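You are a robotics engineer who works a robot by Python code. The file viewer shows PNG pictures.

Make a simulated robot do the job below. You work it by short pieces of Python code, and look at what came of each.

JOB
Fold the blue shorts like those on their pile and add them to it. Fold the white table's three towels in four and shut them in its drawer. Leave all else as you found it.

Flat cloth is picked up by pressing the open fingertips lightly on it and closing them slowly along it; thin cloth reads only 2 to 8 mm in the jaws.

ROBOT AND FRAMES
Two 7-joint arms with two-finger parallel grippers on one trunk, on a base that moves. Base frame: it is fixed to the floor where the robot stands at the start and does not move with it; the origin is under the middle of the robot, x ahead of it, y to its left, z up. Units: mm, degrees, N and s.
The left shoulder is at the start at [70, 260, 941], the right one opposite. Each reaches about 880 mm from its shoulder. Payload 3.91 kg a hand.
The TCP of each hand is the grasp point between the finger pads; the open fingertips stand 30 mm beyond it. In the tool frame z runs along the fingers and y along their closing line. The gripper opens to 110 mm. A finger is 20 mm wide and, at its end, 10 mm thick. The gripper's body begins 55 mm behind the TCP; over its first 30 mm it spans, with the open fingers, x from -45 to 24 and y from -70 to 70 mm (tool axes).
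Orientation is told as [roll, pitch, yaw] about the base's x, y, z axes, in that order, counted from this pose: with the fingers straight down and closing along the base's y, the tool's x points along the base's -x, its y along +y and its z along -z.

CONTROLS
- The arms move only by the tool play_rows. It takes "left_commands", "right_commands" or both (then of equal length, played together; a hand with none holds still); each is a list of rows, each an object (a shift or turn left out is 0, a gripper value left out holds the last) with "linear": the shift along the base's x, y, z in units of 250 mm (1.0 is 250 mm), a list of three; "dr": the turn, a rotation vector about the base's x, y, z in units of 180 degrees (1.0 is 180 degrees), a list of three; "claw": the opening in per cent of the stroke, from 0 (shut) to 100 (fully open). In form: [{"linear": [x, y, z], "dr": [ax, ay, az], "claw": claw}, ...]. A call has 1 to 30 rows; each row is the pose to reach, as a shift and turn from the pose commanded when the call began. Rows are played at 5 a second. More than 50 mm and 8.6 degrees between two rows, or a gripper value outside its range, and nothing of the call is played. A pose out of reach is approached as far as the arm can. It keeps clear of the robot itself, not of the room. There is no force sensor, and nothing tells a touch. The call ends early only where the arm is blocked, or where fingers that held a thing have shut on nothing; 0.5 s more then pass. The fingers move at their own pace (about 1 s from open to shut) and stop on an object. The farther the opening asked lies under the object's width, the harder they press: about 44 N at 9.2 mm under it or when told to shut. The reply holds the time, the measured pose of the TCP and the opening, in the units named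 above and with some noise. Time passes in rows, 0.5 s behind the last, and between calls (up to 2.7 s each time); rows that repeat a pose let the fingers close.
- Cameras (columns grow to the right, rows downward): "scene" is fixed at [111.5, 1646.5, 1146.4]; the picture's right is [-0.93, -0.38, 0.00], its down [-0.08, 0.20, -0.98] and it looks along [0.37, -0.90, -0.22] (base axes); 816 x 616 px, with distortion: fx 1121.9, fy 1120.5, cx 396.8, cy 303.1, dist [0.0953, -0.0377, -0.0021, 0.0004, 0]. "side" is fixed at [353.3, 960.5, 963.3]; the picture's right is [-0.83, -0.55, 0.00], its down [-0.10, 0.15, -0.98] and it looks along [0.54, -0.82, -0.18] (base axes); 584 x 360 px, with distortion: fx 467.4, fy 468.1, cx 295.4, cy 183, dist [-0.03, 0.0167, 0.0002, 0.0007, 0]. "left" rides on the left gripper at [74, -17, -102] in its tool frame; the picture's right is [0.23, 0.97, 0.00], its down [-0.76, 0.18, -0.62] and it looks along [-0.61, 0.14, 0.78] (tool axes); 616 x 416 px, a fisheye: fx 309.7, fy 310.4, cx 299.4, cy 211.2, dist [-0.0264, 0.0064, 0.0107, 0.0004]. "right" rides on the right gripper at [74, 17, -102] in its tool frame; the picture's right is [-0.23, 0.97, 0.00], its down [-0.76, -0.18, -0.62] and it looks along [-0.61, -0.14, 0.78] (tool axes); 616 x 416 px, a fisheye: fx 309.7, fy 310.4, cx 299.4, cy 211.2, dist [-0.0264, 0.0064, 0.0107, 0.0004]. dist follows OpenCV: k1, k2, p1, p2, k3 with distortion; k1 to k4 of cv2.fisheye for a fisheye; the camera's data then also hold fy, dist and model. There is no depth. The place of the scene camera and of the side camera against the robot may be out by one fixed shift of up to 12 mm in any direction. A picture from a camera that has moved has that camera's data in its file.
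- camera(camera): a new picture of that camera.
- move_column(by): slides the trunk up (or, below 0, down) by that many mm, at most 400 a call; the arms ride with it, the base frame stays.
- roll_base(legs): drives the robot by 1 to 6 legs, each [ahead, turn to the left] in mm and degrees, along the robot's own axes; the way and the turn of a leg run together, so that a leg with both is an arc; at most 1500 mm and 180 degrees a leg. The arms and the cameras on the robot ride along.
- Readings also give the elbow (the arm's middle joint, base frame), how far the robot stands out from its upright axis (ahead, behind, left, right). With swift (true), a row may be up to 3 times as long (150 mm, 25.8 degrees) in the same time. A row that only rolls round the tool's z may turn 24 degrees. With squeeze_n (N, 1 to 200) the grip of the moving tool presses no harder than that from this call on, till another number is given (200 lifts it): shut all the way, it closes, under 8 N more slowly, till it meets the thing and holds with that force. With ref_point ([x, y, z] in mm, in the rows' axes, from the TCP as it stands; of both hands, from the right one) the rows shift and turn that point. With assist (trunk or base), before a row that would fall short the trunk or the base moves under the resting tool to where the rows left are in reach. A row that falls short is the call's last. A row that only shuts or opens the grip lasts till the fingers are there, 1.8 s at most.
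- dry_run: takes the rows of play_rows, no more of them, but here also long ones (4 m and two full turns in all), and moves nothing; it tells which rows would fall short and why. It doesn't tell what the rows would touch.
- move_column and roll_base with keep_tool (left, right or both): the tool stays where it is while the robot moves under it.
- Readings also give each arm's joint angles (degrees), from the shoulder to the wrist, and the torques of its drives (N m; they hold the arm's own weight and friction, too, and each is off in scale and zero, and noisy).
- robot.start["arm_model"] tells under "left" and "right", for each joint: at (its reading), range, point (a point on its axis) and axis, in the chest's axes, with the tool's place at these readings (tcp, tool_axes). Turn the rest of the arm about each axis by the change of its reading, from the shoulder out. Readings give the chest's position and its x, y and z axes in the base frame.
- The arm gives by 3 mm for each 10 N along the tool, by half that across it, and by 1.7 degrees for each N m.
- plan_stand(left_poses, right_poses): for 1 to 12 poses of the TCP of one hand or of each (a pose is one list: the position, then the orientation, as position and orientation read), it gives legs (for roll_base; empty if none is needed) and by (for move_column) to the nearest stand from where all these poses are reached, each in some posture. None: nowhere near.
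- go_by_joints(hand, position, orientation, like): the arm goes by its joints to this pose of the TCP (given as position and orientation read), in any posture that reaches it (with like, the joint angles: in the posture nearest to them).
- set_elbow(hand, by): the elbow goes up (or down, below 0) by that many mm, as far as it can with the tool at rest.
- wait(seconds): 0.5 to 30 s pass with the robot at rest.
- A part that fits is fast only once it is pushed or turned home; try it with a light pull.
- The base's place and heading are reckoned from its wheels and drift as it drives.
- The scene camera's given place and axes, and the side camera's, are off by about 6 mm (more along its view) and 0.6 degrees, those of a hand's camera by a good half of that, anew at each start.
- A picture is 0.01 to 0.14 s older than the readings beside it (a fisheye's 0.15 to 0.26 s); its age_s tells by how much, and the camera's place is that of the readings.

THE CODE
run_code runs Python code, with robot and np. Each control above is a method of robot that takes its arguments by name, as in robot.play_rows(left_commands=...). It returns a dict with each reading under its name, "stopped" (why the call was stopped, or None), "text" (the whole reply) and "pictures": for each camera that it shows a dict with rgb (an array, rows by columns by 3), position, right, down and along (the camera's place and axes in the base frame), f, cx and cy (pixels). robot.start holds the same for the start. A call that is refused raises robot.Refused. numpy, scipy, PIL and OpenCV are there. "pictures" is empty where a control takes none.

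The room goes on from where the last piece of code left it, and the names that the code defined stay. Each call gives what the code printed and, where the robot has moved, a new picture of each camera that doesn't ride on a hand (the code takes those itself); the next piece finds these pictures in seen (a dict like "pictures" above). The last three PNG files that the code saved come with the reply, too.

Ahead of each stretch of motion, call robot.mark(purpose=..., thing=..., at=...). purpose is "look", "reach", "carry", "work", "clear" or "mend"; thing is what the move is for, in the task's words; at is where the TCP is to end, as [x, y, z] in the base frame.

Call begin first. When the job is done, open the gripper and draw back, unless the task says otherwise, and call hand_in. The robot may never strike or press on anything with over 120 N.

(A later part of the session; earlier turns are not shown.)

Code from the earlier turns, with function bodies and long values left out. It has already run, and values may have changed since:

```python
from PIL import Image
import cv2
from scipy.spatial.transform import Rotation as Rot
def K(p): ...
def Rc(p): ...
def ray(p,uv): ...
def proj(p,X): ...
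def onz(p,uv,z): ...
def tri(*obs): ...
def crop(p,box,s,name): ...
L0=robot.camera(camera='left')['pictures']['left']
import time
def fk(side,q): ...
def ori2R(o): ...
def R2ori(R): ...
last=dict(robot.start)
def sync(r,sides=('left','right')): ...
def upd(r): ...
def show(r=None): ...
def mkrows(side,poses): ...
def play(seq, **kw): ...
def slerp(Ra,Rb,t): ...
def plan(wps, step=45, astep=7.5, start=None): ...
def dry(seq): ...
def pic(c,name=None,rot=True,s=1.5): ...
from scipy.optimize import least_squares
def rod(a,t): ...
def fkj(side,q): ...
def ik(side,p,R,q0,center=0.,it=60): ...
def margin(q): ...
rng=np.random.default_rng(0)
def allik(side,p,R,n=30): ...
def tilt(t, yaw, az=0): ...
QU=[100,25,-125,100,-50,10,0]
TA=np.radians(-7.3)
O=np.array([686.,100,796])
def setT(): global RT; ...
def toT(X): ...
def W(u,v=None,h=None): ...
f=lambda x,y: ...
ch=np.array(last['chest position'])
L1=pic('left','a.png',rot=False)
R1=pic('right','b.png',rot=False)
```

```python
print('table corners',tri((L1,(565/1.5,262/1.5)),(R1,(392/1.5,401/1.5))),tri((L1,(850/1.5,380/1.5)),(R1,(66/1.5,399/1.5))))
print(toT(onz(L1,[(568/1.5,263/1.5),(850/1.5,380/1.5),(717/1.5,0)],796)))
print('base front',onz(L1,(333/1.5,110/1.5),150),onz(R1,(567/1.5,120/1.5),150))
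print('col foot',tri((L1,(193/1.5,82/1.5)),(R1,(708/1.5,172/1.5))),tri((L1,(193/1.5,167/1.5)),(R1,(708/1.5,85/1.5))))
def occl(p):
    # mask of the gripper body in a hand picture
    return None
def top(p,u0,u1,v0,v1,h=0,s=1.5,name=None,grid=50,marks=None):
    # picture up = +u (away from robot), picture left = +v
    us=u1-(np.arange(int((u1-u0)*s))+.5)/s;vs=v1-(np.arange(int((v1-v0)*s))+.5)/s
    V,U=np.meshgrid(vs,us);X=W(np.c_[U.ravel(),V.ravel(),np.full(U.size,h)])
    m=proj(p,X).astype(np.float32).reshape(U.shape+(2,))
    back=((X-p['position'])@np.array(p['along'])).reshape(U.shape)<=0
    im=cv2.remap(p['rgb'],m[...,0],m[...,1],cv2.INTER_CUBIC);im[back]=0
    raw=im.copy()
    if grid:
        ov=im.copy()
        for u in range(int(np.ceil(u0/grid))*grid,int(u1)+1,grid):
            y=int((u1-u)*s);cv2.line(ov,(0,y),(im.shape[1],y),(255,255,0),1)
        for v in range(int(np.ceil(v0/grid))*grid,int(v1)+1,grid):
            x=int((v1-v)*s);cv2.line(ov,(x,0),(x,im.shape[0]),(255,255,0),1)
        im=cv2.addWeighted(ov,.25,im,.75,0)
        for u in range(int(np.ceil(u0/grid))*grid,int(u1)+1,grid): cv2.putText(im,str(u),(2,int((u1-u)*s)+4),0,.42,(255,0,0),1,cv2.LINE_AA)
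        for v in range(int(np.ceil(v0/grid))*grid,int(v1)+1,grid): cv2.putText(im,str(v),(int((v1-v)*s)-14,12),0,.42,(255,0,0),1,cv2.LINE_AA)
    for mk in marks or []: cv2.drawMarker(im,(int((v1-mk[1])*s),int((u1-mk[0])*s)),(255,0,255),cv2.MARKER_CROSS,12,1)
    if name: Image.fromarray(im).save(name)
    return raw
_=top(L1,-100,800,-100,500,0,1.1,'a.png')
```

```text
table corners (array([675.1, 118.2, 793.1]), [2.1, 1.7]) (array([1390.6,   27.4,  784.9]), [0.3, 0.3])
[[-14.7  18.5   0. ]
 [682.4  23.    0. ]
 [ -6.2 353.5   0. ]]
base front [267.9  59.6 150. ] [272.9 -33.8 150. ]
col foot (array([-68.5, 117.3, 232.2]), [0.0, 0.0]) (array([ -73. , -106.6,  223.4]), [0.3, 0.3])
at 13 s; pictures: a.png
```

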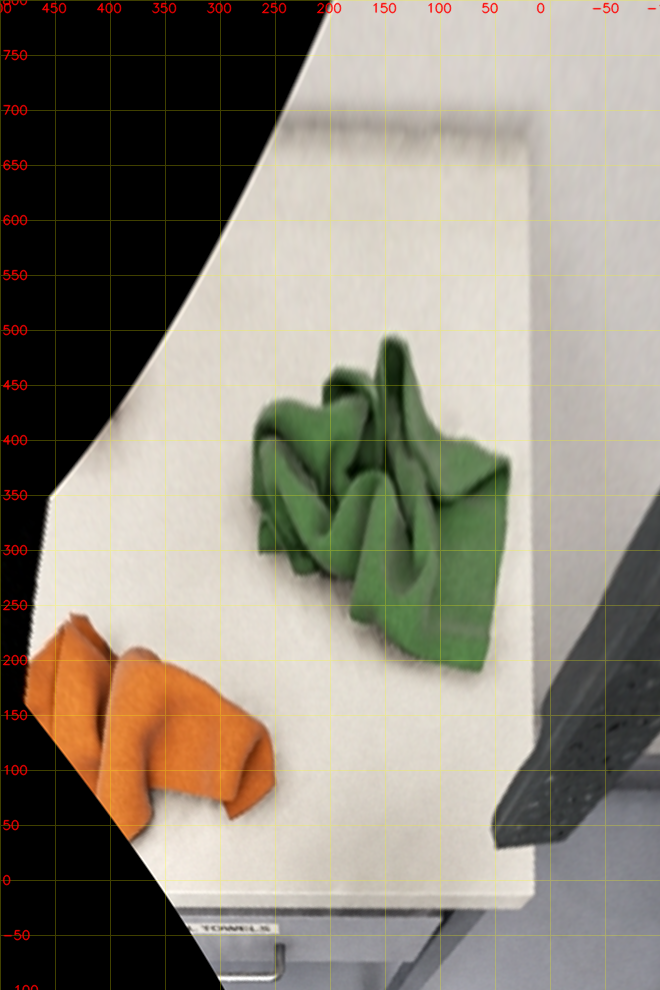

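```python
def sim_legs(x,y,h,legs):
    for d,t in legs:
        tr=np.radians(t);hr=np.radians(h)
        if abs(t)<1e-6: x+=d*np.cos(hr);y+=d*np.sin(hr)
        else:
            r=d/tr;x+=r*(np.sin(hr+tr)-np.sin(hr));y+=-r*(np.cos(hr+tr)-np.cos(hr))
        h+=t
    return x,y,h
T=W(-300,950,0);hd=np.degrees(TA);b=last['robot x, y, heading']
def mk(z): th,d=z;return [[100*np.radians(th),th],[d,0],[200*np.radians(th-hd),hd-th]]
sol=least_squares(lambda z:np.array(sim_legs(*b,mk(z))[:2])-T[:2],[80,800]).x
legs=[[round(float(a),1),round(float(c),1)] for a,c in mk(sol)];print(T,legs)
robot.mark(purpose='reach',thing='blue shorts',at=[float(x) for x in W(200,670,334)])
r=robot.roll_base(legs=legs);upd(r);sync(r);show()
L2=pic('left','a.png',rot=False);R2=pic('right','b.png',rot=False)
```

```text
[ 509.1 1080.4  796. ] [[134.9, 77.3], [871.5, 0.0], [295.2, -84.6]]
t 25.0 stopped None base [504.0, 1089.1, -7.2] chest [502.8, 1087.7, 1140.5]
  left [1033.8, 1302.4, 1129.6] [-0.1, 0.0, -97.1] w 110.0 q [142.9, 29.1, -128.1, 100.9, -74.5, 42.3, 62.2] elb [845.0, 1471.0, 1402.0]
  right [963.4, 746.6, 1129.1] [0.1, -0.1, 82.8] w 110.0 q [142.5, 29.3, -127.4, 100.7, -75.3, 42.0, 61.7] elb [740.0, 631.0, 1400.0]
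at 25 s; pictures: scene, side, a.png, b.png
```

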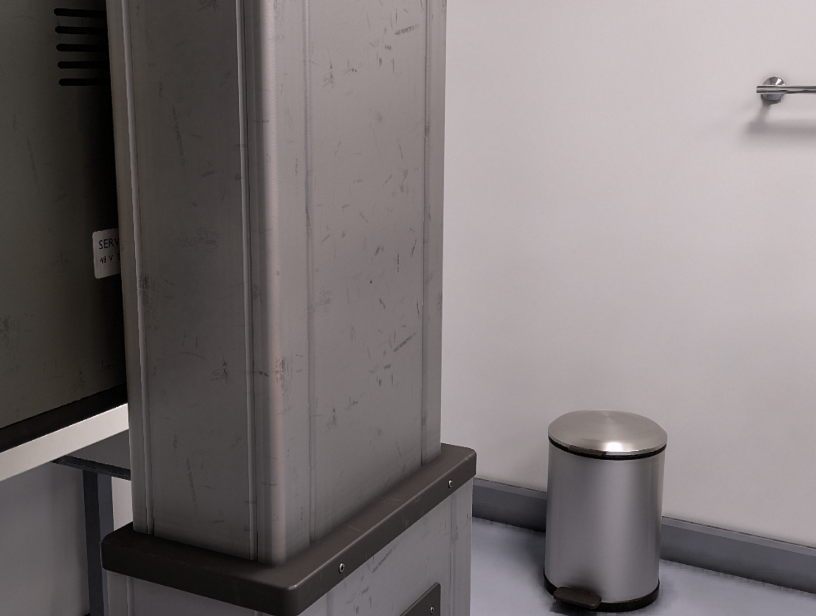

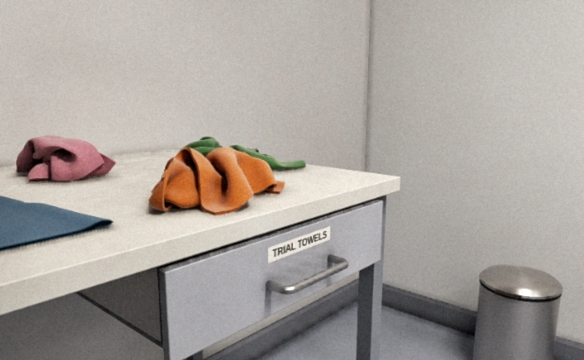

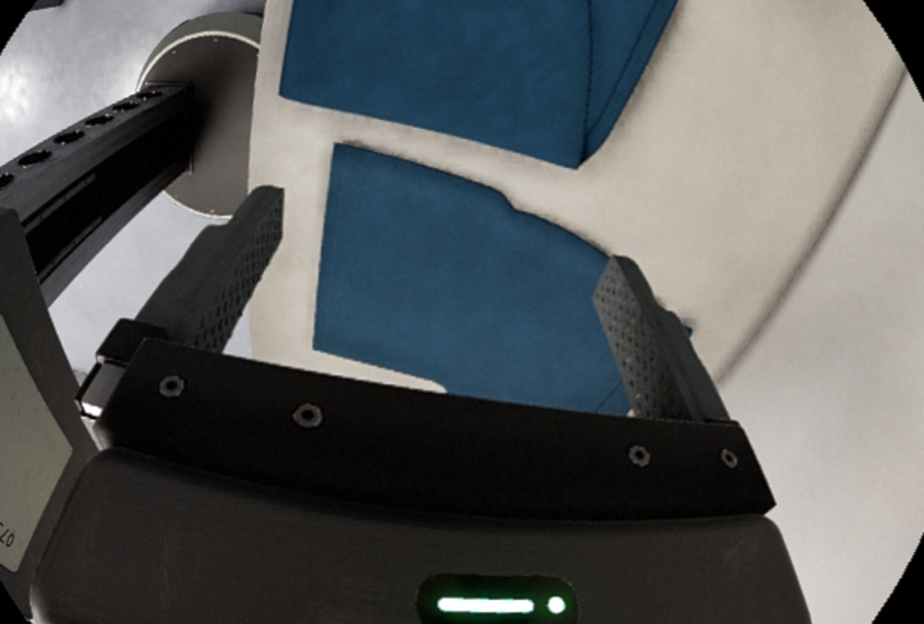

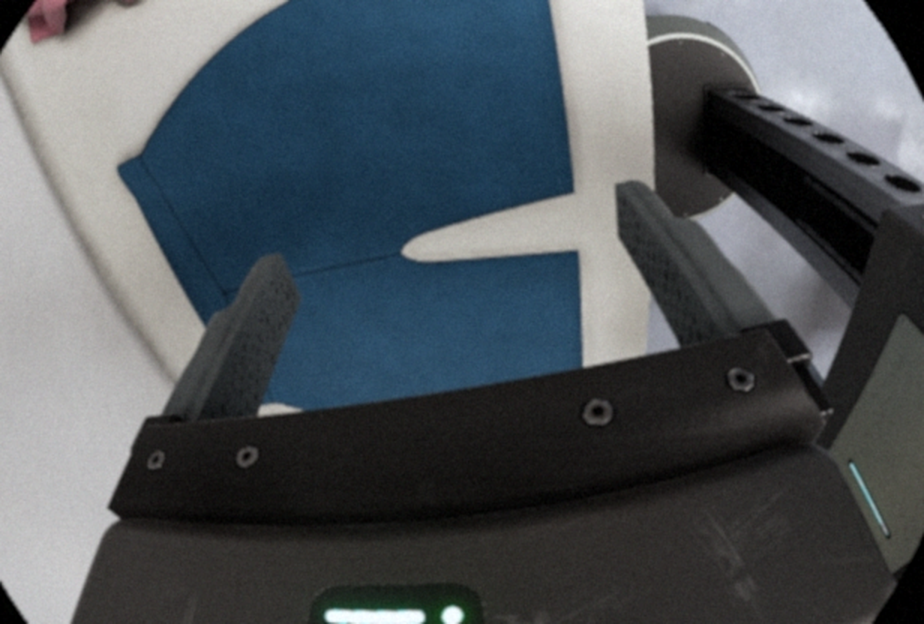

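```python
O[2]=791
_=top(L2,-50,720,780,1400,0,1.3,'a.png');_=top(R2,-50,720,480,1150,0,1.3,'b.png')
print(toT(tri((L2,(314/1.5,349/1.5)),(R2,(579/1.5,251/1.5)))[0]),tri((L2,(314/1.5,349/1.5)),(R2,(579/1.5,251/1.5)))[1])
print(toT(tri((L2,(446/1.5,391/1.5)),(R2,(402/1.5,252/1.5)))[0]))
crop(L2,(160,0,480,140),3.5,'c.png')
```

```text
[ 93.6 881.6   7. ] [0.5, 0.6]
[282.5 842.6   3.6]
at 25 s; pictures: a.png, b.png, c.png
```

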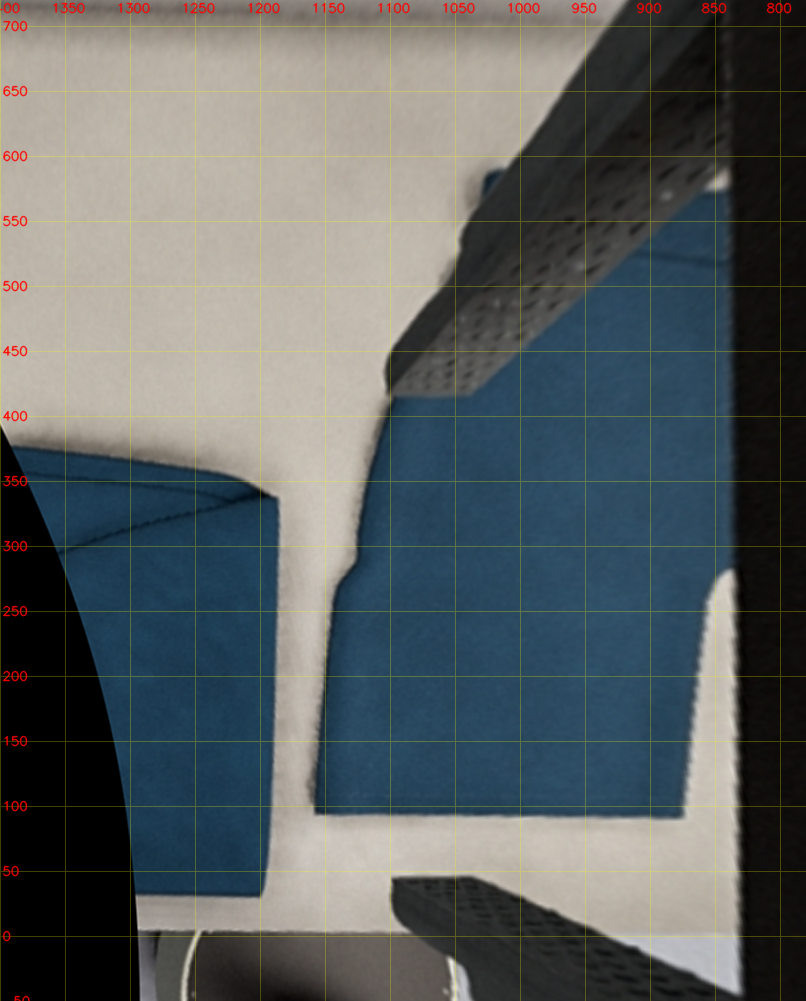

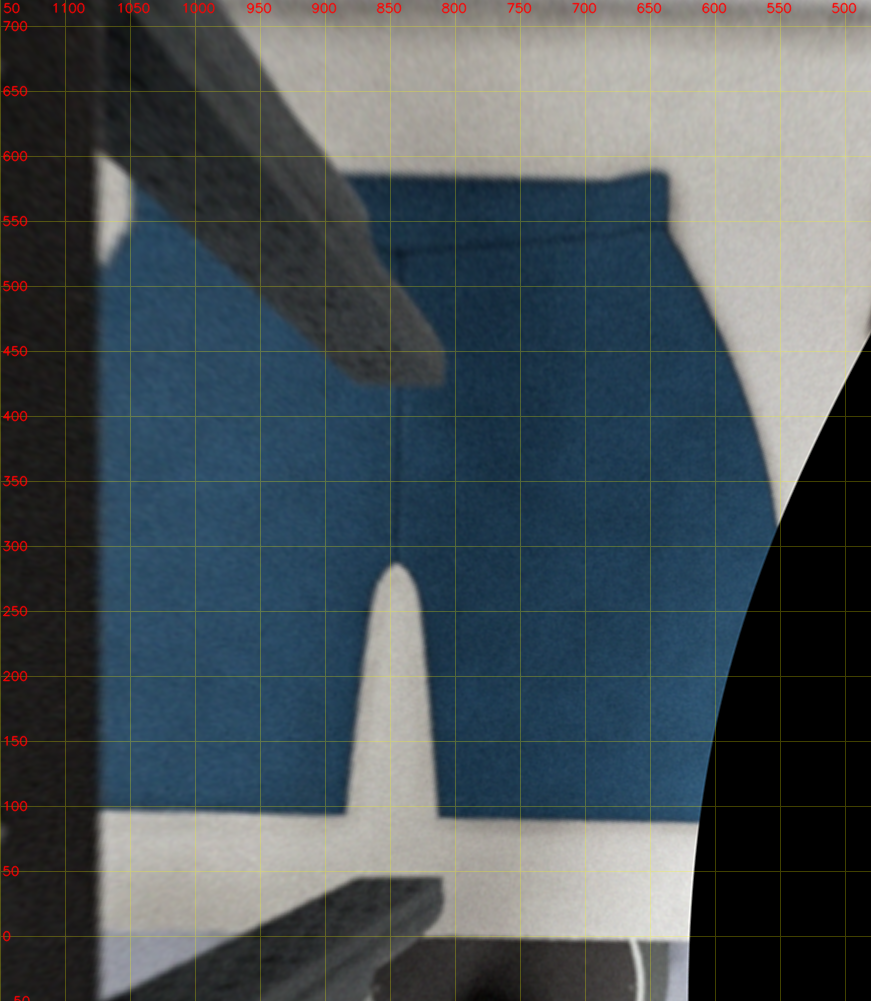

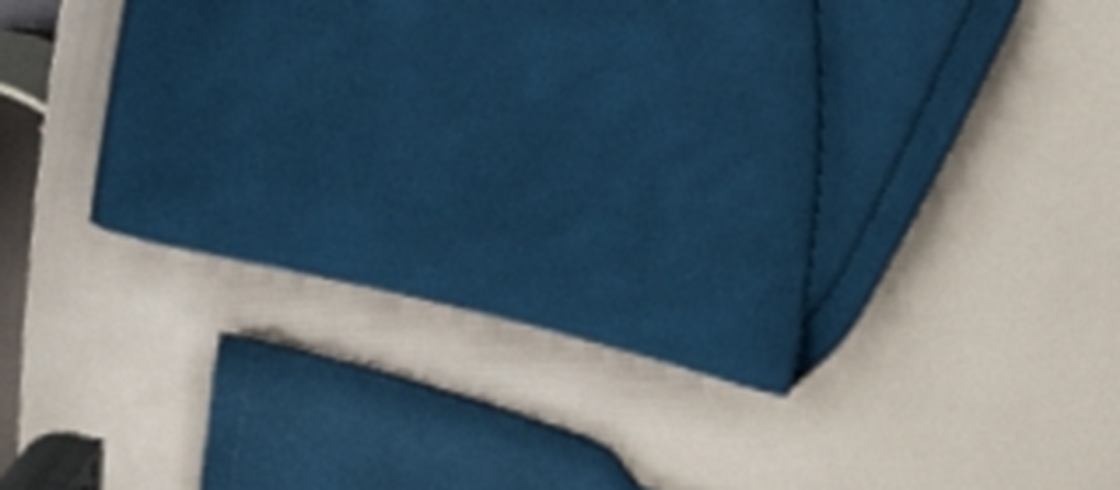

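```python
def RW(yaw,t=0,az=0): return RT@tilt(t,yaw,az)   # table-frame orientation
seq=plan([{'left':(W(330,1330,340),RW(-165))}])
dry(seq)
robot.mark(purpose='look',thing='pile of shorts',at=[float(x) for x in W(330,1330,340)])
r=play(seq);show()
L3=pic('left','a.png',rot=False,s=1.8);_=top(L3,-50,450,1080,1620,30,1.7,'b.png')
```

```text
11 rows; left hand would fall short: row 11 (row 11: joint 3, 5 at its end (1 is at the shoulder); short by 14.0 mm and 6.0 degrees; another posture of the arm reaches the last pose; with assist the robot looks for a place from which the rows are in reach)
t 27.7 stopped None base [504.0, 1089.1, -7.2] chest [501.9, 1088.3, 1139.9]
  left [1168.3, 1371.4, 1129.9] [0.1, 0.3, -166.2] w 110.0 q [129.1, 15.8, -146.4, 51.9, -83.7, 54.7, -49.2] elb [916.0, 1385.0, 1353.0]
  right [962.5, 747.1, 1129.8] [0.0, 0.0, 82.8] w 110.0 q [142.5, 29.3, -127.4, 100.6, -75.3, 42.1, 61.6] elb [739.0, 631.0, 1400.0]
at 28 s; pictures: scene, side, a.png, b.png
```

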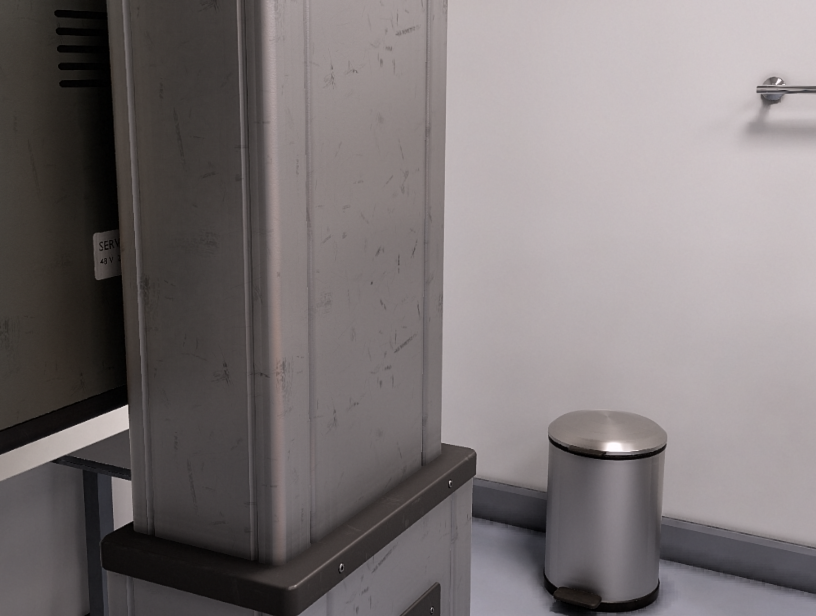

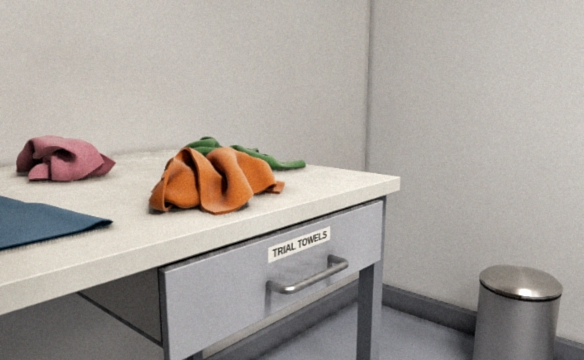

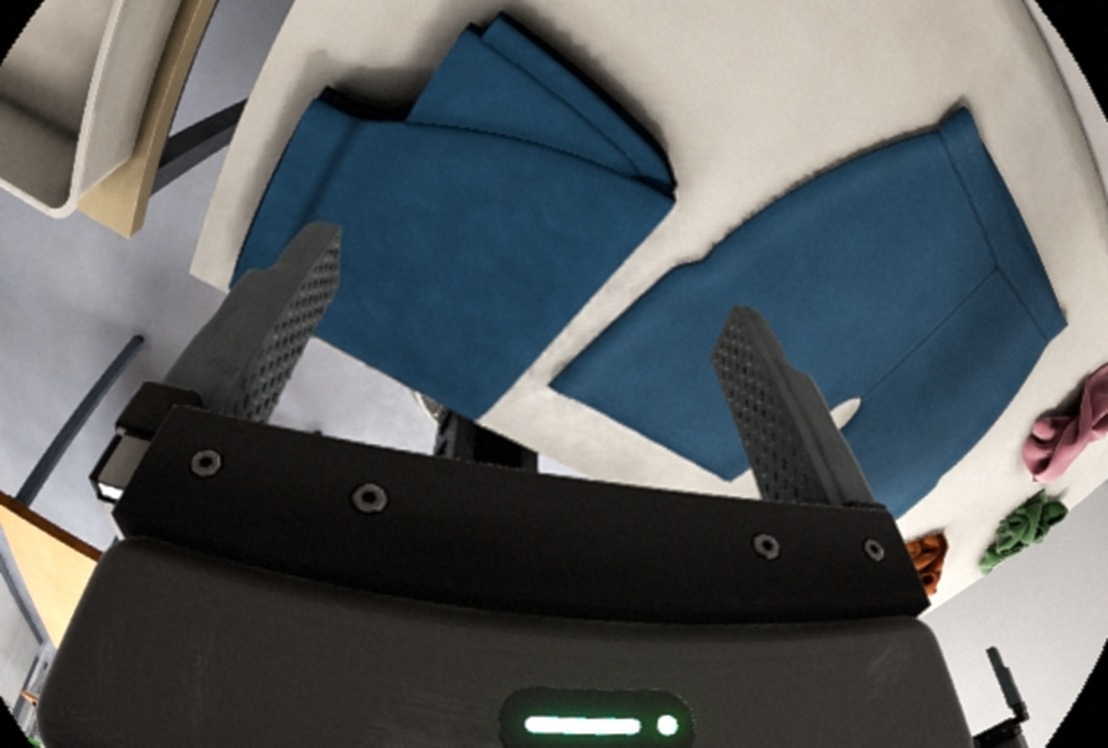

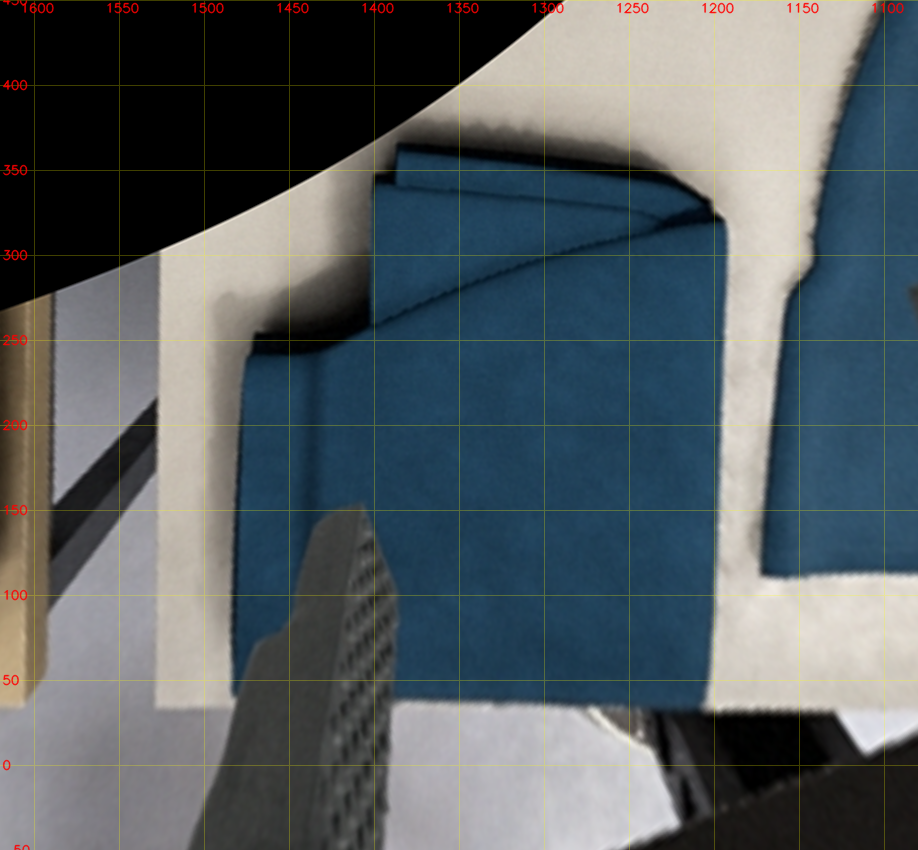

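```python
sync(last)
def triT(*o):
    X,e=tri(*o);return toT(X).round(1),e
print('RF',triT((L2,(280/1.5,96/1.5)),(L3,(478/1.8,419/1.8))))
print('RB',triT((L2,(578/1.5,168/1.5)),(L3,(675/1.8,201/1.8))))
print('hemL',triT((L2,(334/1.5,143/1.5)),(L3,(550/1.8,385/1.8))))
print('hemLin',triT((L2,(314/1.5,349/1.5)),(L3,(727/1.8,480/1.8)),(R2,(579/1.5,251/1.5))))
print('crotch',triT((L2,(446/1.5,391/1.5)),(L3,(859/1.8,399/1.8)),(R2,(402/1.5,252/1.5))))
print('waistR',triT((L3,(1067/1.8,323/1.8)),(R2,(118/1.5,169/1.5))))
print('tablecorner',triT((L0,f(205,395)),(L3,(190/1.8,272/1.8))))
im=L3['rgb'].astype(float)/255;g=(np.clip(im*1.8,0,1)**0.7*255).astype(np.uint8)
crop(g,(110,0,400,240),4,'a.png')
im=L0['rgb'].astype(float)/255;g=(np.clip(im*1.5,0,1)**0.7*255).astype(np.uint8)
crop(g,(516,340,596,400),12,'b.png');Image.open('b.png').rotate(180).save('b.png')
```

```text
RF (array([  44.8, 1208.2,   39.1]), [0.1, 0.1])
RB (array([ 322.1, 1200.2,   44.6]), [0.1, 0.1])
hemL (array([  94.1, 1156.6,    0.6]), [0.2, 0.2])
hemLin (array([ 93.4, 883.4,   3.7]), [1.8, 1.6, 0.8])
crotch (array([282.4, 842.6,   3.6]), [0.7, 0.1, 1.0])
waistR (array([574.9, 639.8,   8.3]), [0.7, 1.0])
tablecorner (array([  -6.7, 1546.9,   -4.5]), [2.6, 5.6])
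at 28 s; pictures: a.png, b.png
```

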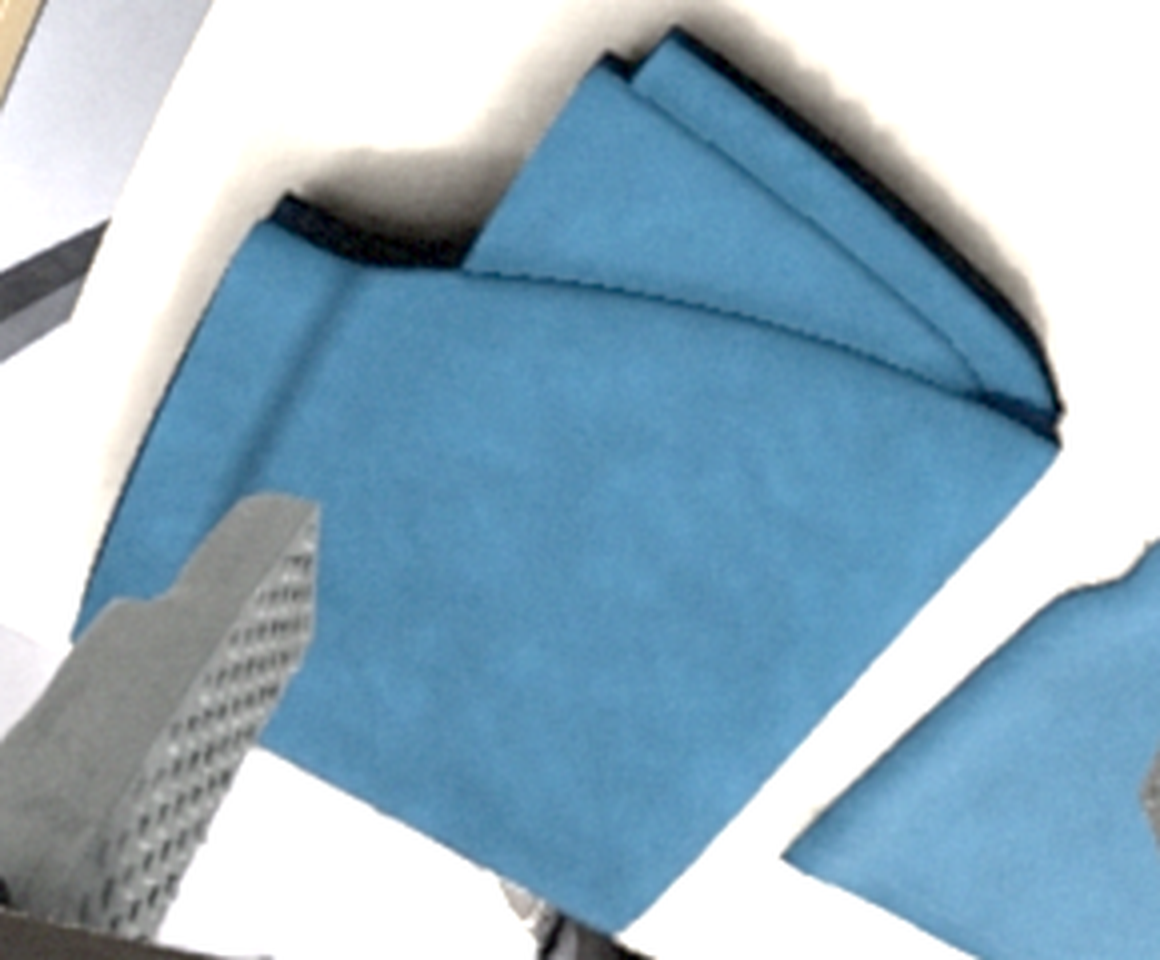

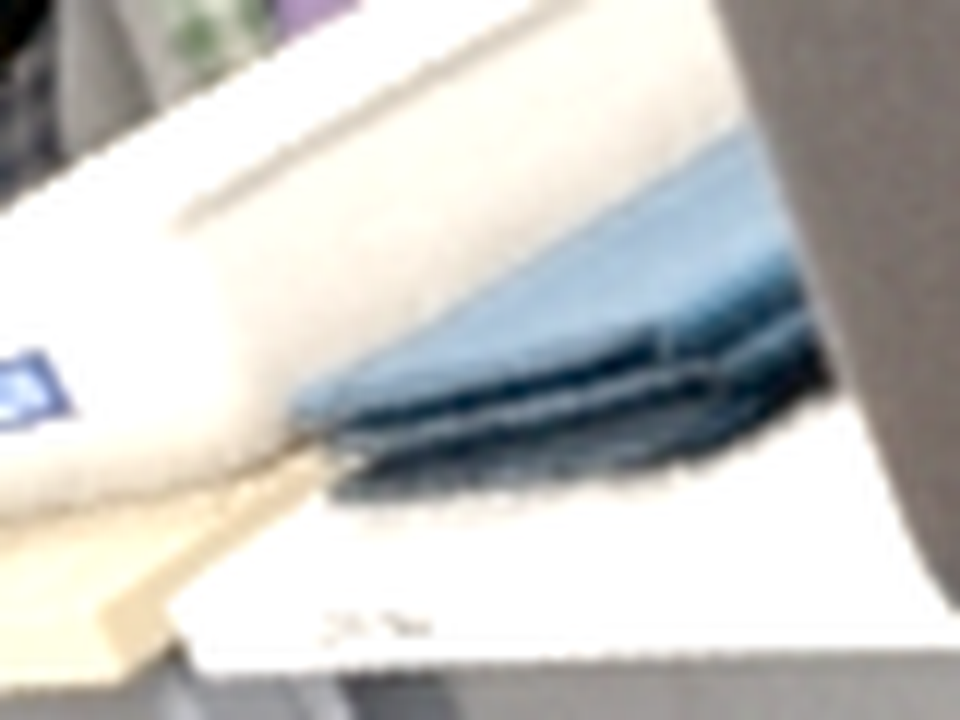

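```python
print('pile waist far',toT(onz(L3,(318/1.8,99/1.8),791+45)),'waist near',toT(onz(L3,(230/1.8,286/1.8),791+45)))
print('pile hem',toT(onz(L3,(467/1.8,30/1.8),791+34)),toT(onz(L3,(407/1.8,120/1.8),791+36)),'lower',toT(onz(L3,(497/1.8,17/1.8),791+12)))
print('fold',toT(onz(L3,[(478/1.8,419/1.8),(675/1.8,201/1.8)],791+42)))
print('shorts', toT(onz(L3,[(963/1.8,107/1.8),(550/1.8,385/1.8),(690/1.8,263/1.8),(1067/1.8,323/1.8),(997/1.8,268/1.8),(947/1.8,473/1.8)],796)))
crop(L1,(0,100,100,416),3,'a.png');crop(R1,(516,100,616,416),3,'b.png')
S2=seen['scene']
for hw in (130,150,170):
    b=np.array(last['chest position']);h=np.radians(-7.2);Rb=Rot.from_euler('z',h).as_matrix()
    out=[]
    for uv in [(0,448),(127,401)]:
        v=Rb.T@ray(S2,uv);o=Rb.T@(S2['position']-b);out.append(o+v*(hw-o[1])/v[1])
    print(hw,np.array(out))
b=np.array([0,0,1140.5])
for uv in [(18,208),(75,400),(100,450),(30,600)]:
    print(uv,[ (L1['position']+ray(L1,np.array(uv)/1.5)*(x-L1['position'][0])/ray(L1,np.array(uv)/1.5)[0]-b).round() for x in (120,160,200)])
```

```text
pile waist far [ 246.2 1467.    45. ] waist near [  55.7 1477.5   45. ]
pile hem [ 341.2 1398.    34. ] [ 261.4 1399.9   36. ] lower [ 359.3 1386.6   12. ]
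fold [[  47.3 1209.5   42. ]
 [ 321.8 1198.9   42. ]]
shorts [[ 580.  1026.4    5. ]
 [  96.9 1158.3    5. ]
 [ 280.1 1134.     5. ]
 [ 574.3  636.9    5. ]
 [ 514.9  835.4    5. ]
 [ 294.   558.6    5. ]]
130 [[ -17.1  130.  -191.9]
 [-103.3  130.  -153.7]]
150 [[ -40.6  150.  -181.3]
 [-122.2  150.  -145.2]]
170 [[ -64.1  170.  -170.7]
 [-141.1  170.  -136.6]]
(18, 208) [array([ 120.,  171., -190.]), array([ 160.,  191., -159.]), array([ 200.,  211., -128.])]
(75, 400) [array([ 120.,  -76., -172.]), array([ 160.,  -29., -143.]), array([ 200.,   19., -114.])]
(100, 450) [array([ 120., -179., -170.]), array([ 160., -121., -141.]), array([ 200.,  -62., -112.])]
(30, 600) [array([ 120., -173.,   59.]), array([ 160., -115.,   63.]), array([200., -57.,  66.])]
at 28 s; pictures: a.png, b.png
```

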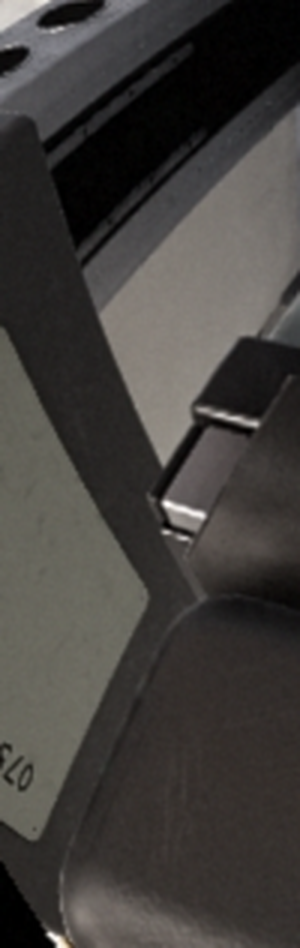

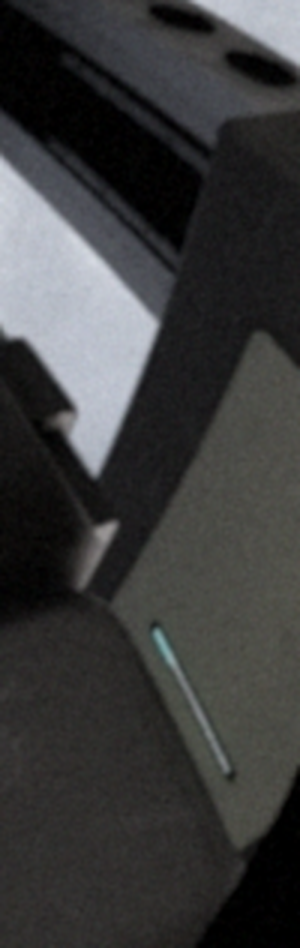

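```python
def segd(a,b,c,d):
    t=np.linspace(0,1,7)[:,None];P=a+(b-a)*t;e=d-c
    s=np.clip((P-c)@e/max(e@e,1e-9),0,1)[:,None];return np.linalg.norm(P-c-e*s,axis=1).min()
def caps(side,q):
    P,R,pts,J=fkj(side,q);sg=1 if side=='left' else -1
    cam=P+R@np.array([74,-17*sg,-102.])
    return [(pts[1],pts[3],60),(pts[3],pts[5],50),(pts[5],P-R[:,2]*90,48),(P-R[:,2]*75+R[:,1]*45-R[:,0]*10,P-R[:,2]*75-R[:,1]*45-R[:,0]*10,35),(cam,cam,28),(P-R[:,2]*55,P+R[:,2]*25,18)]
def boxd(a,b,r):
    t=np.linspace(0,1,7)[:,None];P=a+(b-a)*t
    return np.linalg.norm(np.maximum(np.maximum(np.array([-200,-175,-185])-P,P-np.array([140,175,150])),0),axis=1).min()-r
def clear(ql,qr):
    A=caps('left',ql);B=caps('right',qr)
    d=min(segd(a[0],a[1],b[0],b[1])-a[2]-b[2] for a in A for b in B)
    c=min(boxd(*x) for x in A[1:]+B[1:])
    return d,c
def Tt(yaw,tf=0,ts=0):
    # table frame: yaw about vertical, then lean tf (fingers toward +u), then ts (fingers toward +v)
    return rod(np.array([1.,0,0]),np.radians(ts))@rod(np.array([0,-1.,0]),np.radians(tf))@ori2R([0,0,yaw])
def evalpath(base,path,verbose=False,q0=None):
    # base=(u,v,heading in table frame,chest h above table); path: list of dict side->(pT,RTframe)
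    Rb=rod(np.array([0,0,1.]),np.radians(base[2]));o=np.array([base[0],base[1],base[3]])
    q=dict(q0) if q0 else {'left':np.array(QU,float),'right':np.array(QU,float)};mm=99;dd=999;cc=999;ee=0
    for w in path:
        for s in w:
            q[s],e,_=ik(s,Rb.T@(np.array(w[s][0])-o),Rb.T@w[s][1],q[s],center=8,it=32);ee=max(ee,e);mm=min(mm,margin(q[s]))
            if e>3 and not verbose: return None
        if len(w)==2:
            d,c=clear(q['left'],q['right']);dd=min(dd,d);cc=min(cc,c)
        else: d=c=0
        if verbose: print({s:q[s].round() for s in w},round(ee,1),round(d),round(c))
    return mm,dd,cc
def wristok(base,path,lo=300,hi=678):
    Rb=rod(np.array([0,0,1.]),np.radians(base[2]));o=np.array([base[0],base[1],base[3]])
    for w in path:
        for s in w:
            p=Rb.T@(np.array(w[s][0])-w[s][1][:,2]*190-o)
            d=np.linalg.norm(p-np.array([70,260 if s=='left' else -260,0]))
            if d>hi or d<lo: return False
    return True
def fold1(far,dirn,tf,tn,te,ufar=540,unear=135):
    near='left' if far=='right' else 'right';path=[]
    for t in (0,.25,.5,.75,1):
        w={}
        for s,u,d0,d1,tt in ((far,ufar,165,150,tf),(near,unear,280,265,tn)):
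            v=840+dirn*(-d0+(d0+d1)*t);h=5+0.8*d1*np.sin(np.pi*t)+20*t
            R=Tt(180,tt,-dirn*te*t);w[s]=(np.array([u,v,h])-30*R[:,2],R)
        path.append(w)
    return path
t0=time.time();res=[];n=0
while time.time()-t0<100:
    base=(rng.uniform(-330,-100),rng.uniform(650,1150),rng.uniform(-60,60),rng.uniform(270,560))
    far=rng.choice(['left','right']);a=(far,-1,rng.uniform(10,45),rng.uniform(-30,15),rng.uniform(0,35))
    p=fold1(*a)
    if not wristok(base,p): continue
    n+=1;e=evalpath(base,p)
    if e: res.append((min(e[0]*4,e[1],e[2]),np.round(base),a[0],np.round(a[2:]),np.round(e)))
res.sort(key=lambda x:-x[0]);print(n,len(res))
for x in res[:25]: print(x[1:])
```

```text
3615 0
at 28 s; pictures: none, as the robot has not moved
```

```python
n=0
while n<6:
    base=(rng.uniform(-330,-100),rng.uniform(650,1150),rng.uniform(-60,60),rng.uniform(270,560))
    far=rng.choice(['left','right']);a=(far,-1,rng.uniform(10,45),rng.uniform(-30,15),rng.uniform(0,35))
    p=fold1(*a)
    if not wristok(base,p): continue
    n+=1;print(np.round(base),a[0],np.round(a[2:]));evalpath(base,p,True)
```

```text
[-165.  654.   34.  279.] right [ 37. -22.   9.]
{np.str_('right'): array([  90.,  -23., -147.,   16.,  -63.,   17.,   -4.]), 'left': array([ 111.,   10., -132.,   86.,  -73.,   36.,  -58.])} 1.1 121 222
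{np.str_('right'): array([ 106.,    3., -113.,   62.,  -77.,  -13.,    4.]), 'left': array([ 132.,   -0., -124.,   98.,  -70.,   55.,  -39.])} 1.1 96 197
{np.str_('right'): array([ 117.,   15., -119.,   86.,  -75.,  -10.,   14.]), 'left': array([ 144.,  -13., -115.,   94.,  -65.,   69.,  -25.])} 1.1 79 155
{np.str_('right'): array([ 117.,   28., -120.,  103.,  -73.,  -18.,   18.]), 'left': array([ 138.,  -23., -101.,   92.,  -64.,   65.,   -5.])} 36.4 96 97
{np.str_('right'): array([ 106.,   43., -116.,  113.,  -71.,  -33.,   15.]), 'left': array([128., -23., -97., 100., -64.,  60.,   7.])} 200.5 107 60
[-150.  710.   57.  274.] right [35. -0. 29.]
{np.str_('right'): array([ 107.,   30., -127.,   91.,  -77.,  -17.,   27.]), 'left': array([ 109.,   -5., -115.,   90.,  -63.,   20.,  -52.])} 0.0 172 239
{np.str_('right'): array([ 125.,   45., -129.,  114.,  -80.,  -17.,   32.]), 'left': array([ 135.,  -15., -102.,   99.,  -65.,   35.,  -30.])} 0.0 144 156
{np.str_('right'): array([ 139.,   61., -131.,  128.,  -84.,  -18.,   32.]), 'left': array([ 167.,  -23., -101.,   99.,  -41.,   57.,  -11.])} 37.5 86 33
{np.str_('right'): array([ 158.,   82., -147.,  137.,  -84.,  -26.,   23.]), 'left': array([170., -23., -88., 109., -28.,  39.,  13.])} 102.0 -11 -49
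{np.str_('right'): array([ 107.,  113., -106.,  136.,  -58.,  -34.,  -13.]), 'left': array([170., -23., -90., 118.,  -8.,  25.,  22.])} 257.2 -7 -50
[-221.  670.   60.  489.] right [17. 14. 11.]
{np.str_('right'): array([  74.,   23., -117.,   25.,  -56.,    6.,  -17.]), 'left': array([  77.,  -10., -115.,   55.,  -50.,   -1.,  -81.])} 0.0 254 234
{np.str_('right'): array([  83.,   50., -102.,   70.,  -67.,  -14.,   -9.]), 'left': array([  94.,  -15., -104.,   88.,  -67.,   -8.,  -48.])} 0.0 234 218
{np.str_('right'): array([  87.,   65., -100.,   88.,  -70.,  -17.,   -8.]), 'left': array([ 91., -23., -86.,  98., -84., -14., -32.])} 33.0 160 106
{np.str_('right'): array([ 76.,  78., -94.,  96., -61., -19., -14.]), 'left': array([ 59., -23., -81.,  99., -84., -37., -48.])} 112.2 152 58
{np.str_('right'): array([ 55.,  84., -92.,  94., -36., -17., -24.]), 'left': array([  12.,  -23., -104.,   86.,   16.,  -91., -154.])} 112.2 170 49
[-154.  732.   55.  392.] right [45.  3. 22.]
{np.str_('right'): array([  88.,   26., -124.,   85.,  -77.,  -39.,   32.]), 'left': array([  93.,   -4., -115.,   89.,  -62.,    2.,  -52.])} 0.0 147 258
{np.str_('right'): array([ 105.,   37., -133.,  113.,  -81.,  -39.,   47.]), 'left': array([ 117.,  -17., -104.,  106.,  -65.,   15.,  -22.])} 0.0 124 144
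{np.str_('right'): array([ 115.,   51., -138.,  129.,  -84.,  -45.,   51.]), 'left': array([145., -23., -98., 108., -52.,  37.,  -6.])} 73.0 106 56
{np.str_('right'): array([ 102.,   76., -122.,  135.,  -82.,  -59.,   34.]), 'left': array([147., -23., -87., 112., -52.,  35.,   8.])} 183.4 47 -9
{np.str_('right'): array([  60.,   95., -119.,  128.,   22.,  -57.,  -52.]), 'left': array([170., -23., -98., 120., -12.,  24.,  26.])} 348.3 14 -47
[-159.  831.  -27.  322.] left [39.  7. 34.]
{np.str_('left'): array([  94.,   63., -113.,  117.,  -63.,  -45.,  -15.]), 'right': array([ 32., -23., -82.,  87., -84., -64., -25.])} 231.2 189 34
{np.str_('left'): array([ 115.,   39., -127.,  116.,  -78.,  -29.,   10.]), 'right': array([ 95., -23., -69., 110., -84.,  -0.,  17.])} 231.2 56 46
{np.str_('left'): array([ 120.,   18., -132.,  105.,  -78.,  -14.,   12.]), 'right': array([126., -10., -81., 118., -58.,  18.,  27.])} 231.2 63 54
{np.str_('left'): array([ 112.,    1., -135.,   86.,  -81.,   -7.,    7.]), 'right': array([112.,  15., -89., 135., -54.,   9.,  13.])} 231.2 138 123
{np.str_('left'): array([  94.,  -17., -140.,   46.,  -84.,   -4.,  -11.]), 'right': array([ 85.,  42., -96., 128., -52.,   3., -30.])} 231.2 162 191
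[-126.  822.   35.  400.] right [25. 13. 10.]
{np.str_('right'): array([  89.,   17., -116.,   79.,  -68.,  -21.,    9.]), 'left': array([  91.,   12., -118.,  128.,  -64.,  -29.,  -14.])} 0.0 226 155
{np.str_('right'): array([ 102.,   31., -117.,  102.,  -72.,  -19.,   16.]), 'left': array([ 120.,  -13., -102.,  136.,  -63.,   -4.,   22.])} 0.0 201 71
{np.str_('right'): array([ 109.,   45., -118.,  115.,  -73.,  -20.,   15.]), 'left': array([149., -23., -95., 122., -43.,  18.,  30.])} 31.0 81 7
{np.str_('right'): array([ 102.,   61., -112.,  121.,  -72.,  -27.,    4.]), 'left': array([149., -23., -93., 116., -43.,  23.,  32.])} 169.3 56 11
{np.str_('right'): array([  79.,   77., -101.,  118.,  -54.,  -34.,  -20.]), 'left': array([145., -23., -96., 114., -43.,  24.,  33.])} 367.8 74 33
at 28 s; pictures: none, as the robot has not moved
```

```python
def reachmap(z,R,q0s=(QU,),ys=range(800,-450,-50),xs=range(800,150,-50)):
    print('y    '+''.join('%5d'%y for y in ys))
    for x in xs:
        s=''
        for y in ys:
            best=None
            p=np.array([x,y,z],float)
            if np.linalg.norm(p-R[:,2]*190-[70,260,0])<690:
              for q0 in q0s:
                q,e,pts=ik('left',p,R,q0,center=8,it=40)
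                if e<1.5: best=max(best or 0,margin(q))
            s+=('%5d'%best if best is not None else '    .')
        print('%5d'%x+s)
for z in (-280,-450):
    print(z);reachmap(z,Tt(180))
print('tilt 30 fwd -350');reachmap(-350,Tt(180,30))
print('tilt 30 inward -350');reachmap(-350,Tt(180,0,-30))
```

```text
-280
y      800  750  700  650  600  550  500  450  400  350  300  250  200  150  100   50    0  -50 -100 -150 -200 -250 -300 -350 -400
  800    .    .    .    .    .    .    .    .    .    .    .    .    .    .    .    .    .    .    .    .    .    .    .    .    .
  750    .    .    .    .    .    .    .    .    .    .    .    .    .    .    .    .    .    .    .    .    .    .    .    .    .
  700    .    .    .    .    .    .    .    .    .    4   10   11    9    2    .    .    .    .    .    .    .    .    .    .    .
  650    .    .    .    .    .    .   12   11   12   13   13   14   14   14   14   12    3    .    .    .    .    .    .    .    .
  600    .    .    .    .   10   10   11   11   12   13   14   15   15   16   16   16   13    3    .    .    .    .    .    .    .
  550    .    .    .    9    9    9   10   11   12   13   14   15   16   17   17   17   17   10    0    .    .    .    .    .    .
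  500    .    .    8    7    7    8    9   10   11   12   14   15   16   17   18   18   18   12    4    .    .    .    .    .    .
  450    .    8    5    5    5    5    7    8   10   11   13   15   16   17   18   19   19   13    6    .    .    .    .    .    .
  400    4    4    2    1    1    2    4    6    8   10   12   12   13   15   19   19   19   12    5    0    .    .    .    .    .
  350    3    0    0    0    0    0    0    3    6    3    1    1    2    5   10   16   17   10    4    .    .    .    .    .    .
  300    0    0    2    2    2    0    0    0    .    .    .    .    .    .    1    8   13    7    1    .    .    .    .    .    .
  250    1    7   10   11   10    7    2    .    .    .    .    .    .    .    .    0    7    2    .    .    .    .    .    .    .
  200   12   16   18   19   18    9    0    .    .    .    .    .    .    .    .    .    0    .    .    .    .    .    .    .    .
-450
y      800  750  700  650  600  550  500  450  400  350  300  250  200  150  100   50    0  -50 -100 -150 -200 -250 -300 -350 -400
  800    .    .    .    .    .    .    .    .    .    .    .    .    .    .    .    .    .    .    .    .    .    .    .    .    .
  750    .    .    .    .    .    .    .    .    .    .    .    .    .    .    .    .    .    .    .    .    .    .    .    .    .
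  700    .    .    .    .    .    .    .    .    .    .    .    .    .    .    .    .    .    .    .    .    .    .    .    .    .
  650    .    .    .    .    .    .    .    7   23   22   21   20   20   20   10    .    .    .    .    .    .    .    .    .    .
  600    .    .    .    .    .   17   23   23   22   22   21   21   20   19   19   16    5    .    .    .    .    .    .    .    .
  550    .    .    .    5   25   24   23   23   22   22   21   21   20   19   19   18   14    5    .    .    .    .    .    .    .
  500    .    .   11   26   25   24   24   23   22   21   21   20   20   19   19   18   17   10    1    .    .    .    .    .    .
  450    .    9   27   26   26   25   24   23   22   21   20   19   19   19   18   18   17   12    4    .    .    .    .    .    .
  400    3   30   28   28   27   26   25   23   22   20   19   18   18   18   17   17   16   12    5    .    .    .    .    .    .
  350   24   31   31   30   29   28   26   24   22   20   18   17   16   16   16   16   15   11    4    .    .    .    .    .    .
  300   35   34   34   34   33   31   29   23   19   15   13   13   14   15   15   14   14    8    2    .    .    .    .    .    .
  250   37   37   36   37   38   31   23   17   12    9    6    6    7   10   13   12   10    4    0    .    .    .    .    .    .
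  200   35   31   30   30   33   26   19   13    7    3    0    0    1    4    9    8    4    0    .    .    .    .    .    .    .
tilt 30 fwd -350
y      800  750  700  650  600  550  500  450  400  350  300  250  200  150  100   50    0  -50 -100 -150 -200 -250 -300 -350 -400
  800    .    .    .    .    .    .    .    0   15   22   26   26   22   15    .    .    .    .    .    .    .    .    .    .    .
  750    .    .    .    .    .   15   33   41   40   38   37   35   33   32   25   16    2    .    .    .    .    .    .    .    .
  700    .    .    .   10   33   42   42   40   39   37   35   33   30   29   27   24   16    6    2    .    .    .    .    .    .
  650    .    .   16   40   42   43   42   40   38   35   32   30   27   25   23   22   20   12    3    0    .    .    .    .    .
  600    .   17   40   43   44   43   42   39   36   33   30   27   24   22   20   18   17   13    6    0    .    .    .    .    .
  550   12   39   42   43   44   44   42   39   36   31   27   23   20   18   16   15   14   12    5    0    .    .    .    .    .
  500   34   41   42   43   43   42   35   30   26   23   21   19   16   14   14   13   12    9    3    .    .    .    .    .    .
  450   39   40   40   41   41   34   27   22   17   14   12   11   12   11   11   10   10    4    0    .    .    .    .    .    .
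  400   37   36   36   36   35   27   20   14    9    5    2    2    3    6    8    7    3    0    .    .    .    .    .    .    .
  350   30   29   29   29   30   22   14    8    2    .    .    .    .    .    0    .    .    .    .    .    .    .    .    .    .
  300   24   26   26   26   25   17    9    3    .    .    .    .    .    .    .    .    .    .    .    .    .    .    .    .    .
  250   26   28   27   25   23   14    6    0    .    .    .    .    .    .    .    .    .    .    .    .    .    .    .    .    .
  200   29   25   20   17   15   12    4    .    .    .    .    .    .    .    .    .    .    .    .    .    .    .    .    .    .
tilt 30 inward -350
y      800  750  700  650  600  550  500  450  400  350  300  250  200  150  100   50    0  -50 -100 -150 -200 -250 -300 -350 -400
  800    .    .    .    .    .    .    .    .    .    .    .    .    .    .    .    .    .    .    .    .    .    .    .    .    .
  750    .    .    .    .    .    .    .    .    .    .    .    .    .    .    .    .    .    .    .    .    .    .    .    .    .
  700    .    .    .    .    .    .    .    .    .    4   13   20   25   27   26   20   14    .    .    .    .    .    .    .    .
  650    .    .    .    .    .    .    .    6   19   29   30   31   32   33   34   33   26   18    8    0    .    .    .    .    .
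  600    .    .    .    .    .    0   12   26   27   29   31   32   33   34   35   35   33   26   18    9    .    .    .    .    .
  550    .    .    .    .    0   14   23   25   27   30   31   33   34   35   35   35   35   31   23   15    6    .    .    .    .
  500    .    .    .    .   12   20   22   25   28   30   32   34   34   35   35   36   35   34   26   19   10    1    .    .    .
  450    .    .    .    5   17   19   23   26   29   31   33   31   30   29   30   33   35   35   28   20   12    4    .    .    .
  400    .    .    .   14   15   19   23   27   30   29   25   21   20   19   21   23   27   32   27   20   12    5    .    .    .
  350    .    .    4   10   14   20   24   28   26   20   16   12   11   10   11   14   18   24   26   18   11    4    .    .    .
  300    .    .    8    9   15   21   25   27   19   13    8    4    2    2    3    6   11   17   22   15    9    2    .    .    .
  250    1    .    3   11   17   22   27   21   13    6    1    .    .    .    .    0    4   10   17   11    5    0    .    .    .
  200    0    2    6   16   21   25   25   16    8    1    .    .    .    .    .    .    0    5    8    4    0    .    .    .    .
at 28 s; pictures: none, as the robot has not moved
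```

```python
def fold1pose(t,tf,tn,tsf,tsn,ufar=525,unear=145):
    w={}
    for s,u,d0,d1,tt,ts in (('left',ufar,175,150,tf,tsf),('right',unear,283,258,tn,tsn)):
        v=840+d0-(d0+d1)*t;h=3+0.75*d1*np.sin(np.pi*t)+20*t
        R=Tt(180,tt,ts);w[s]=(np.array([u,v,h])-30*R[:,2],R)
    return w
t0=time.time()
for base in [(-170,1050,400),(-200,1050,400),(-170,1000,400),(-170,1050,480),(-140,1050,440)]:
    print(base,'  headings',list(range(-60,25,10)))
    for t in np.linspace(0,1,6):
        s=''
        for hd in range(-60,25,10):
            best=None
            for tf,tn,tsf,tsn in ([(25,0,0,0),(35,-15,0,0)] if t==0 else [(25,0,0,10),(35,-15,0,20),(35,0,-10,15)]):
                p=[fold1pose(t,tf,tn,tsf,tsn)];b=(base[0],base[1],hd,base[2])
                if not wristok(b,p,250,684): continue
                e=evalpath(b,p)
                if e and (best is None or min(e[0]*4,e[1],e[2])>min(best[0]*4,best[1],best[2])): best=e
            s+=(' %2d/%3d/%3d'%best if best else '          .')
        print('%.1f'%t,s)
print(time.time()-t0)
```

```text
(-170, 1050, 400)   headings [-60, -50, -40, -30, -20, -10, 0, 10, 20]
0.0           .          .          .          .          .  0/ 87/108  9/ 20/176  1/-34/183          .
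0.2           .          .  1/102/ 71 11/ 75/127 17/102/118 17/ 68/157  3/ 90/125          .          .
0.4           .  8/112/118 13/112/140 17/112/152 14/ 73/184  5/ 66/176          .          .          .
0.6   6/130/181 11/130/201 14/130/209 17/130/206 11/130/192  1/130/166          .          .          .
0.8  10/154/234 14/154/258 17/154/279 20/154/260  2/114/216          .          .          .          .
1.0   8/190/241 20/188/271 24/188/263          .          .          .          .          .          .
(-200, 1050, 400)   headings [-60, -50, -40, -30, -20, -10, 0, 10, 20]
0.0           .          .          .          .          .  0/ 69/137  0/  0/155          .          .
0.2           .          .  0/102/ 96  9/ 75/153 18/101/146 18/ 93/158  7/ 76/155          .          .
0.4           .  5/112/137 15/112/163 19/112/178 19/112/183  9/105/176          .          .          .
0.6   3/130/196 13/130/220 16/130/232 19/130/232 17/130/220  2/128/195          .          .          .
0.8   6/154/224 16/154/250 19/154/277 21/154/260          .          .          .          .          .
1.0   0/190/222 20/188/260 23/188/260          .          .          .          .          .          .
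(-170, 1000, 400)   headings [-60, -50, -40, -30, -20, -10, 0, 10, 20]
0.0           .          .          .          .          .          .  2/ 31/176  6/-16/191          .
0.2           .          .          .  4/ 75/102 14/ 75/130 19/ 71/148 11/ 62/157  1/ 74/113          .
0.4           .  2/112/ 80 11/112/108 17/112/127 15/127/134 14/ 71/167  0/ 61/157          .          .
0.6   4/130/137  9/130/163 13/130/177 17/130/181 14/ 87/204  2/ 87/186          .          .          .
0.8   9/154/231 13/154/245 16/154/247 19/154/235 15/154/211  1/154/184          .          .          .
1.0  10/188/243 18/188/270 22/188/281 17/188/250  4/189/209          .          .          .          .
(-170, 1050, 480)   headings [-60, -50, -40, -30, -20, -10, 0, 10, 20]
0.0           .          .          .          .          .  0/103/123  9/  8/195          .          .
0.2           .          .  0/102/ 87 10/ 75/138 20/ 75/157 18/ 98/136  9/ 87/125          .          .
0.4           .  6/112/118 16/112/140 22/112/152 18/ 73/184  4/110/147          .          .          .
0.6   6/130/181 15/130/201 18/130/209 22/130/206 13/130/192  1/130/166          .          .          .
0.8  10/154/243 20/154/266 23/154/283 20/154/253  5/154/213          .          .          .          .
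1.0   4/190/224 23/188/261 20/188/240          .          .          .          .          .          .
(-140, 1050, 440)   headings [-60, -50, -40, -30, -20, -10, 0, 10, 20]
0.0           .          .          .          .          .  0/ 68/138  8/ 30/155  0/ -8/106          .
0.2           .          .  2/ 74/ 77 11/ 75/102 16/102/ 91 17/ 74/129  4/ 64/128          .          .
0.4   0/112/ 72  9/112/ 99 13/112/117 16/112/126 13/ 73/156  7/ 73/146  0/ 62/127          .          .
0.6   7/143/157 10/143/174 14/130/186 15/130/180  9/ 87/193  0/ 88/165          .          .          .
0.8  10/160/244 13/154/265 17/154/256 20/154/235  4/154/207          .          .          .          .
1.0  14/190/249 21/188/277 24/188/256  1/189/203          .          .          .          .          .
4.638062000274658
at 28 s; pictures: none, as the robot has not moved
```

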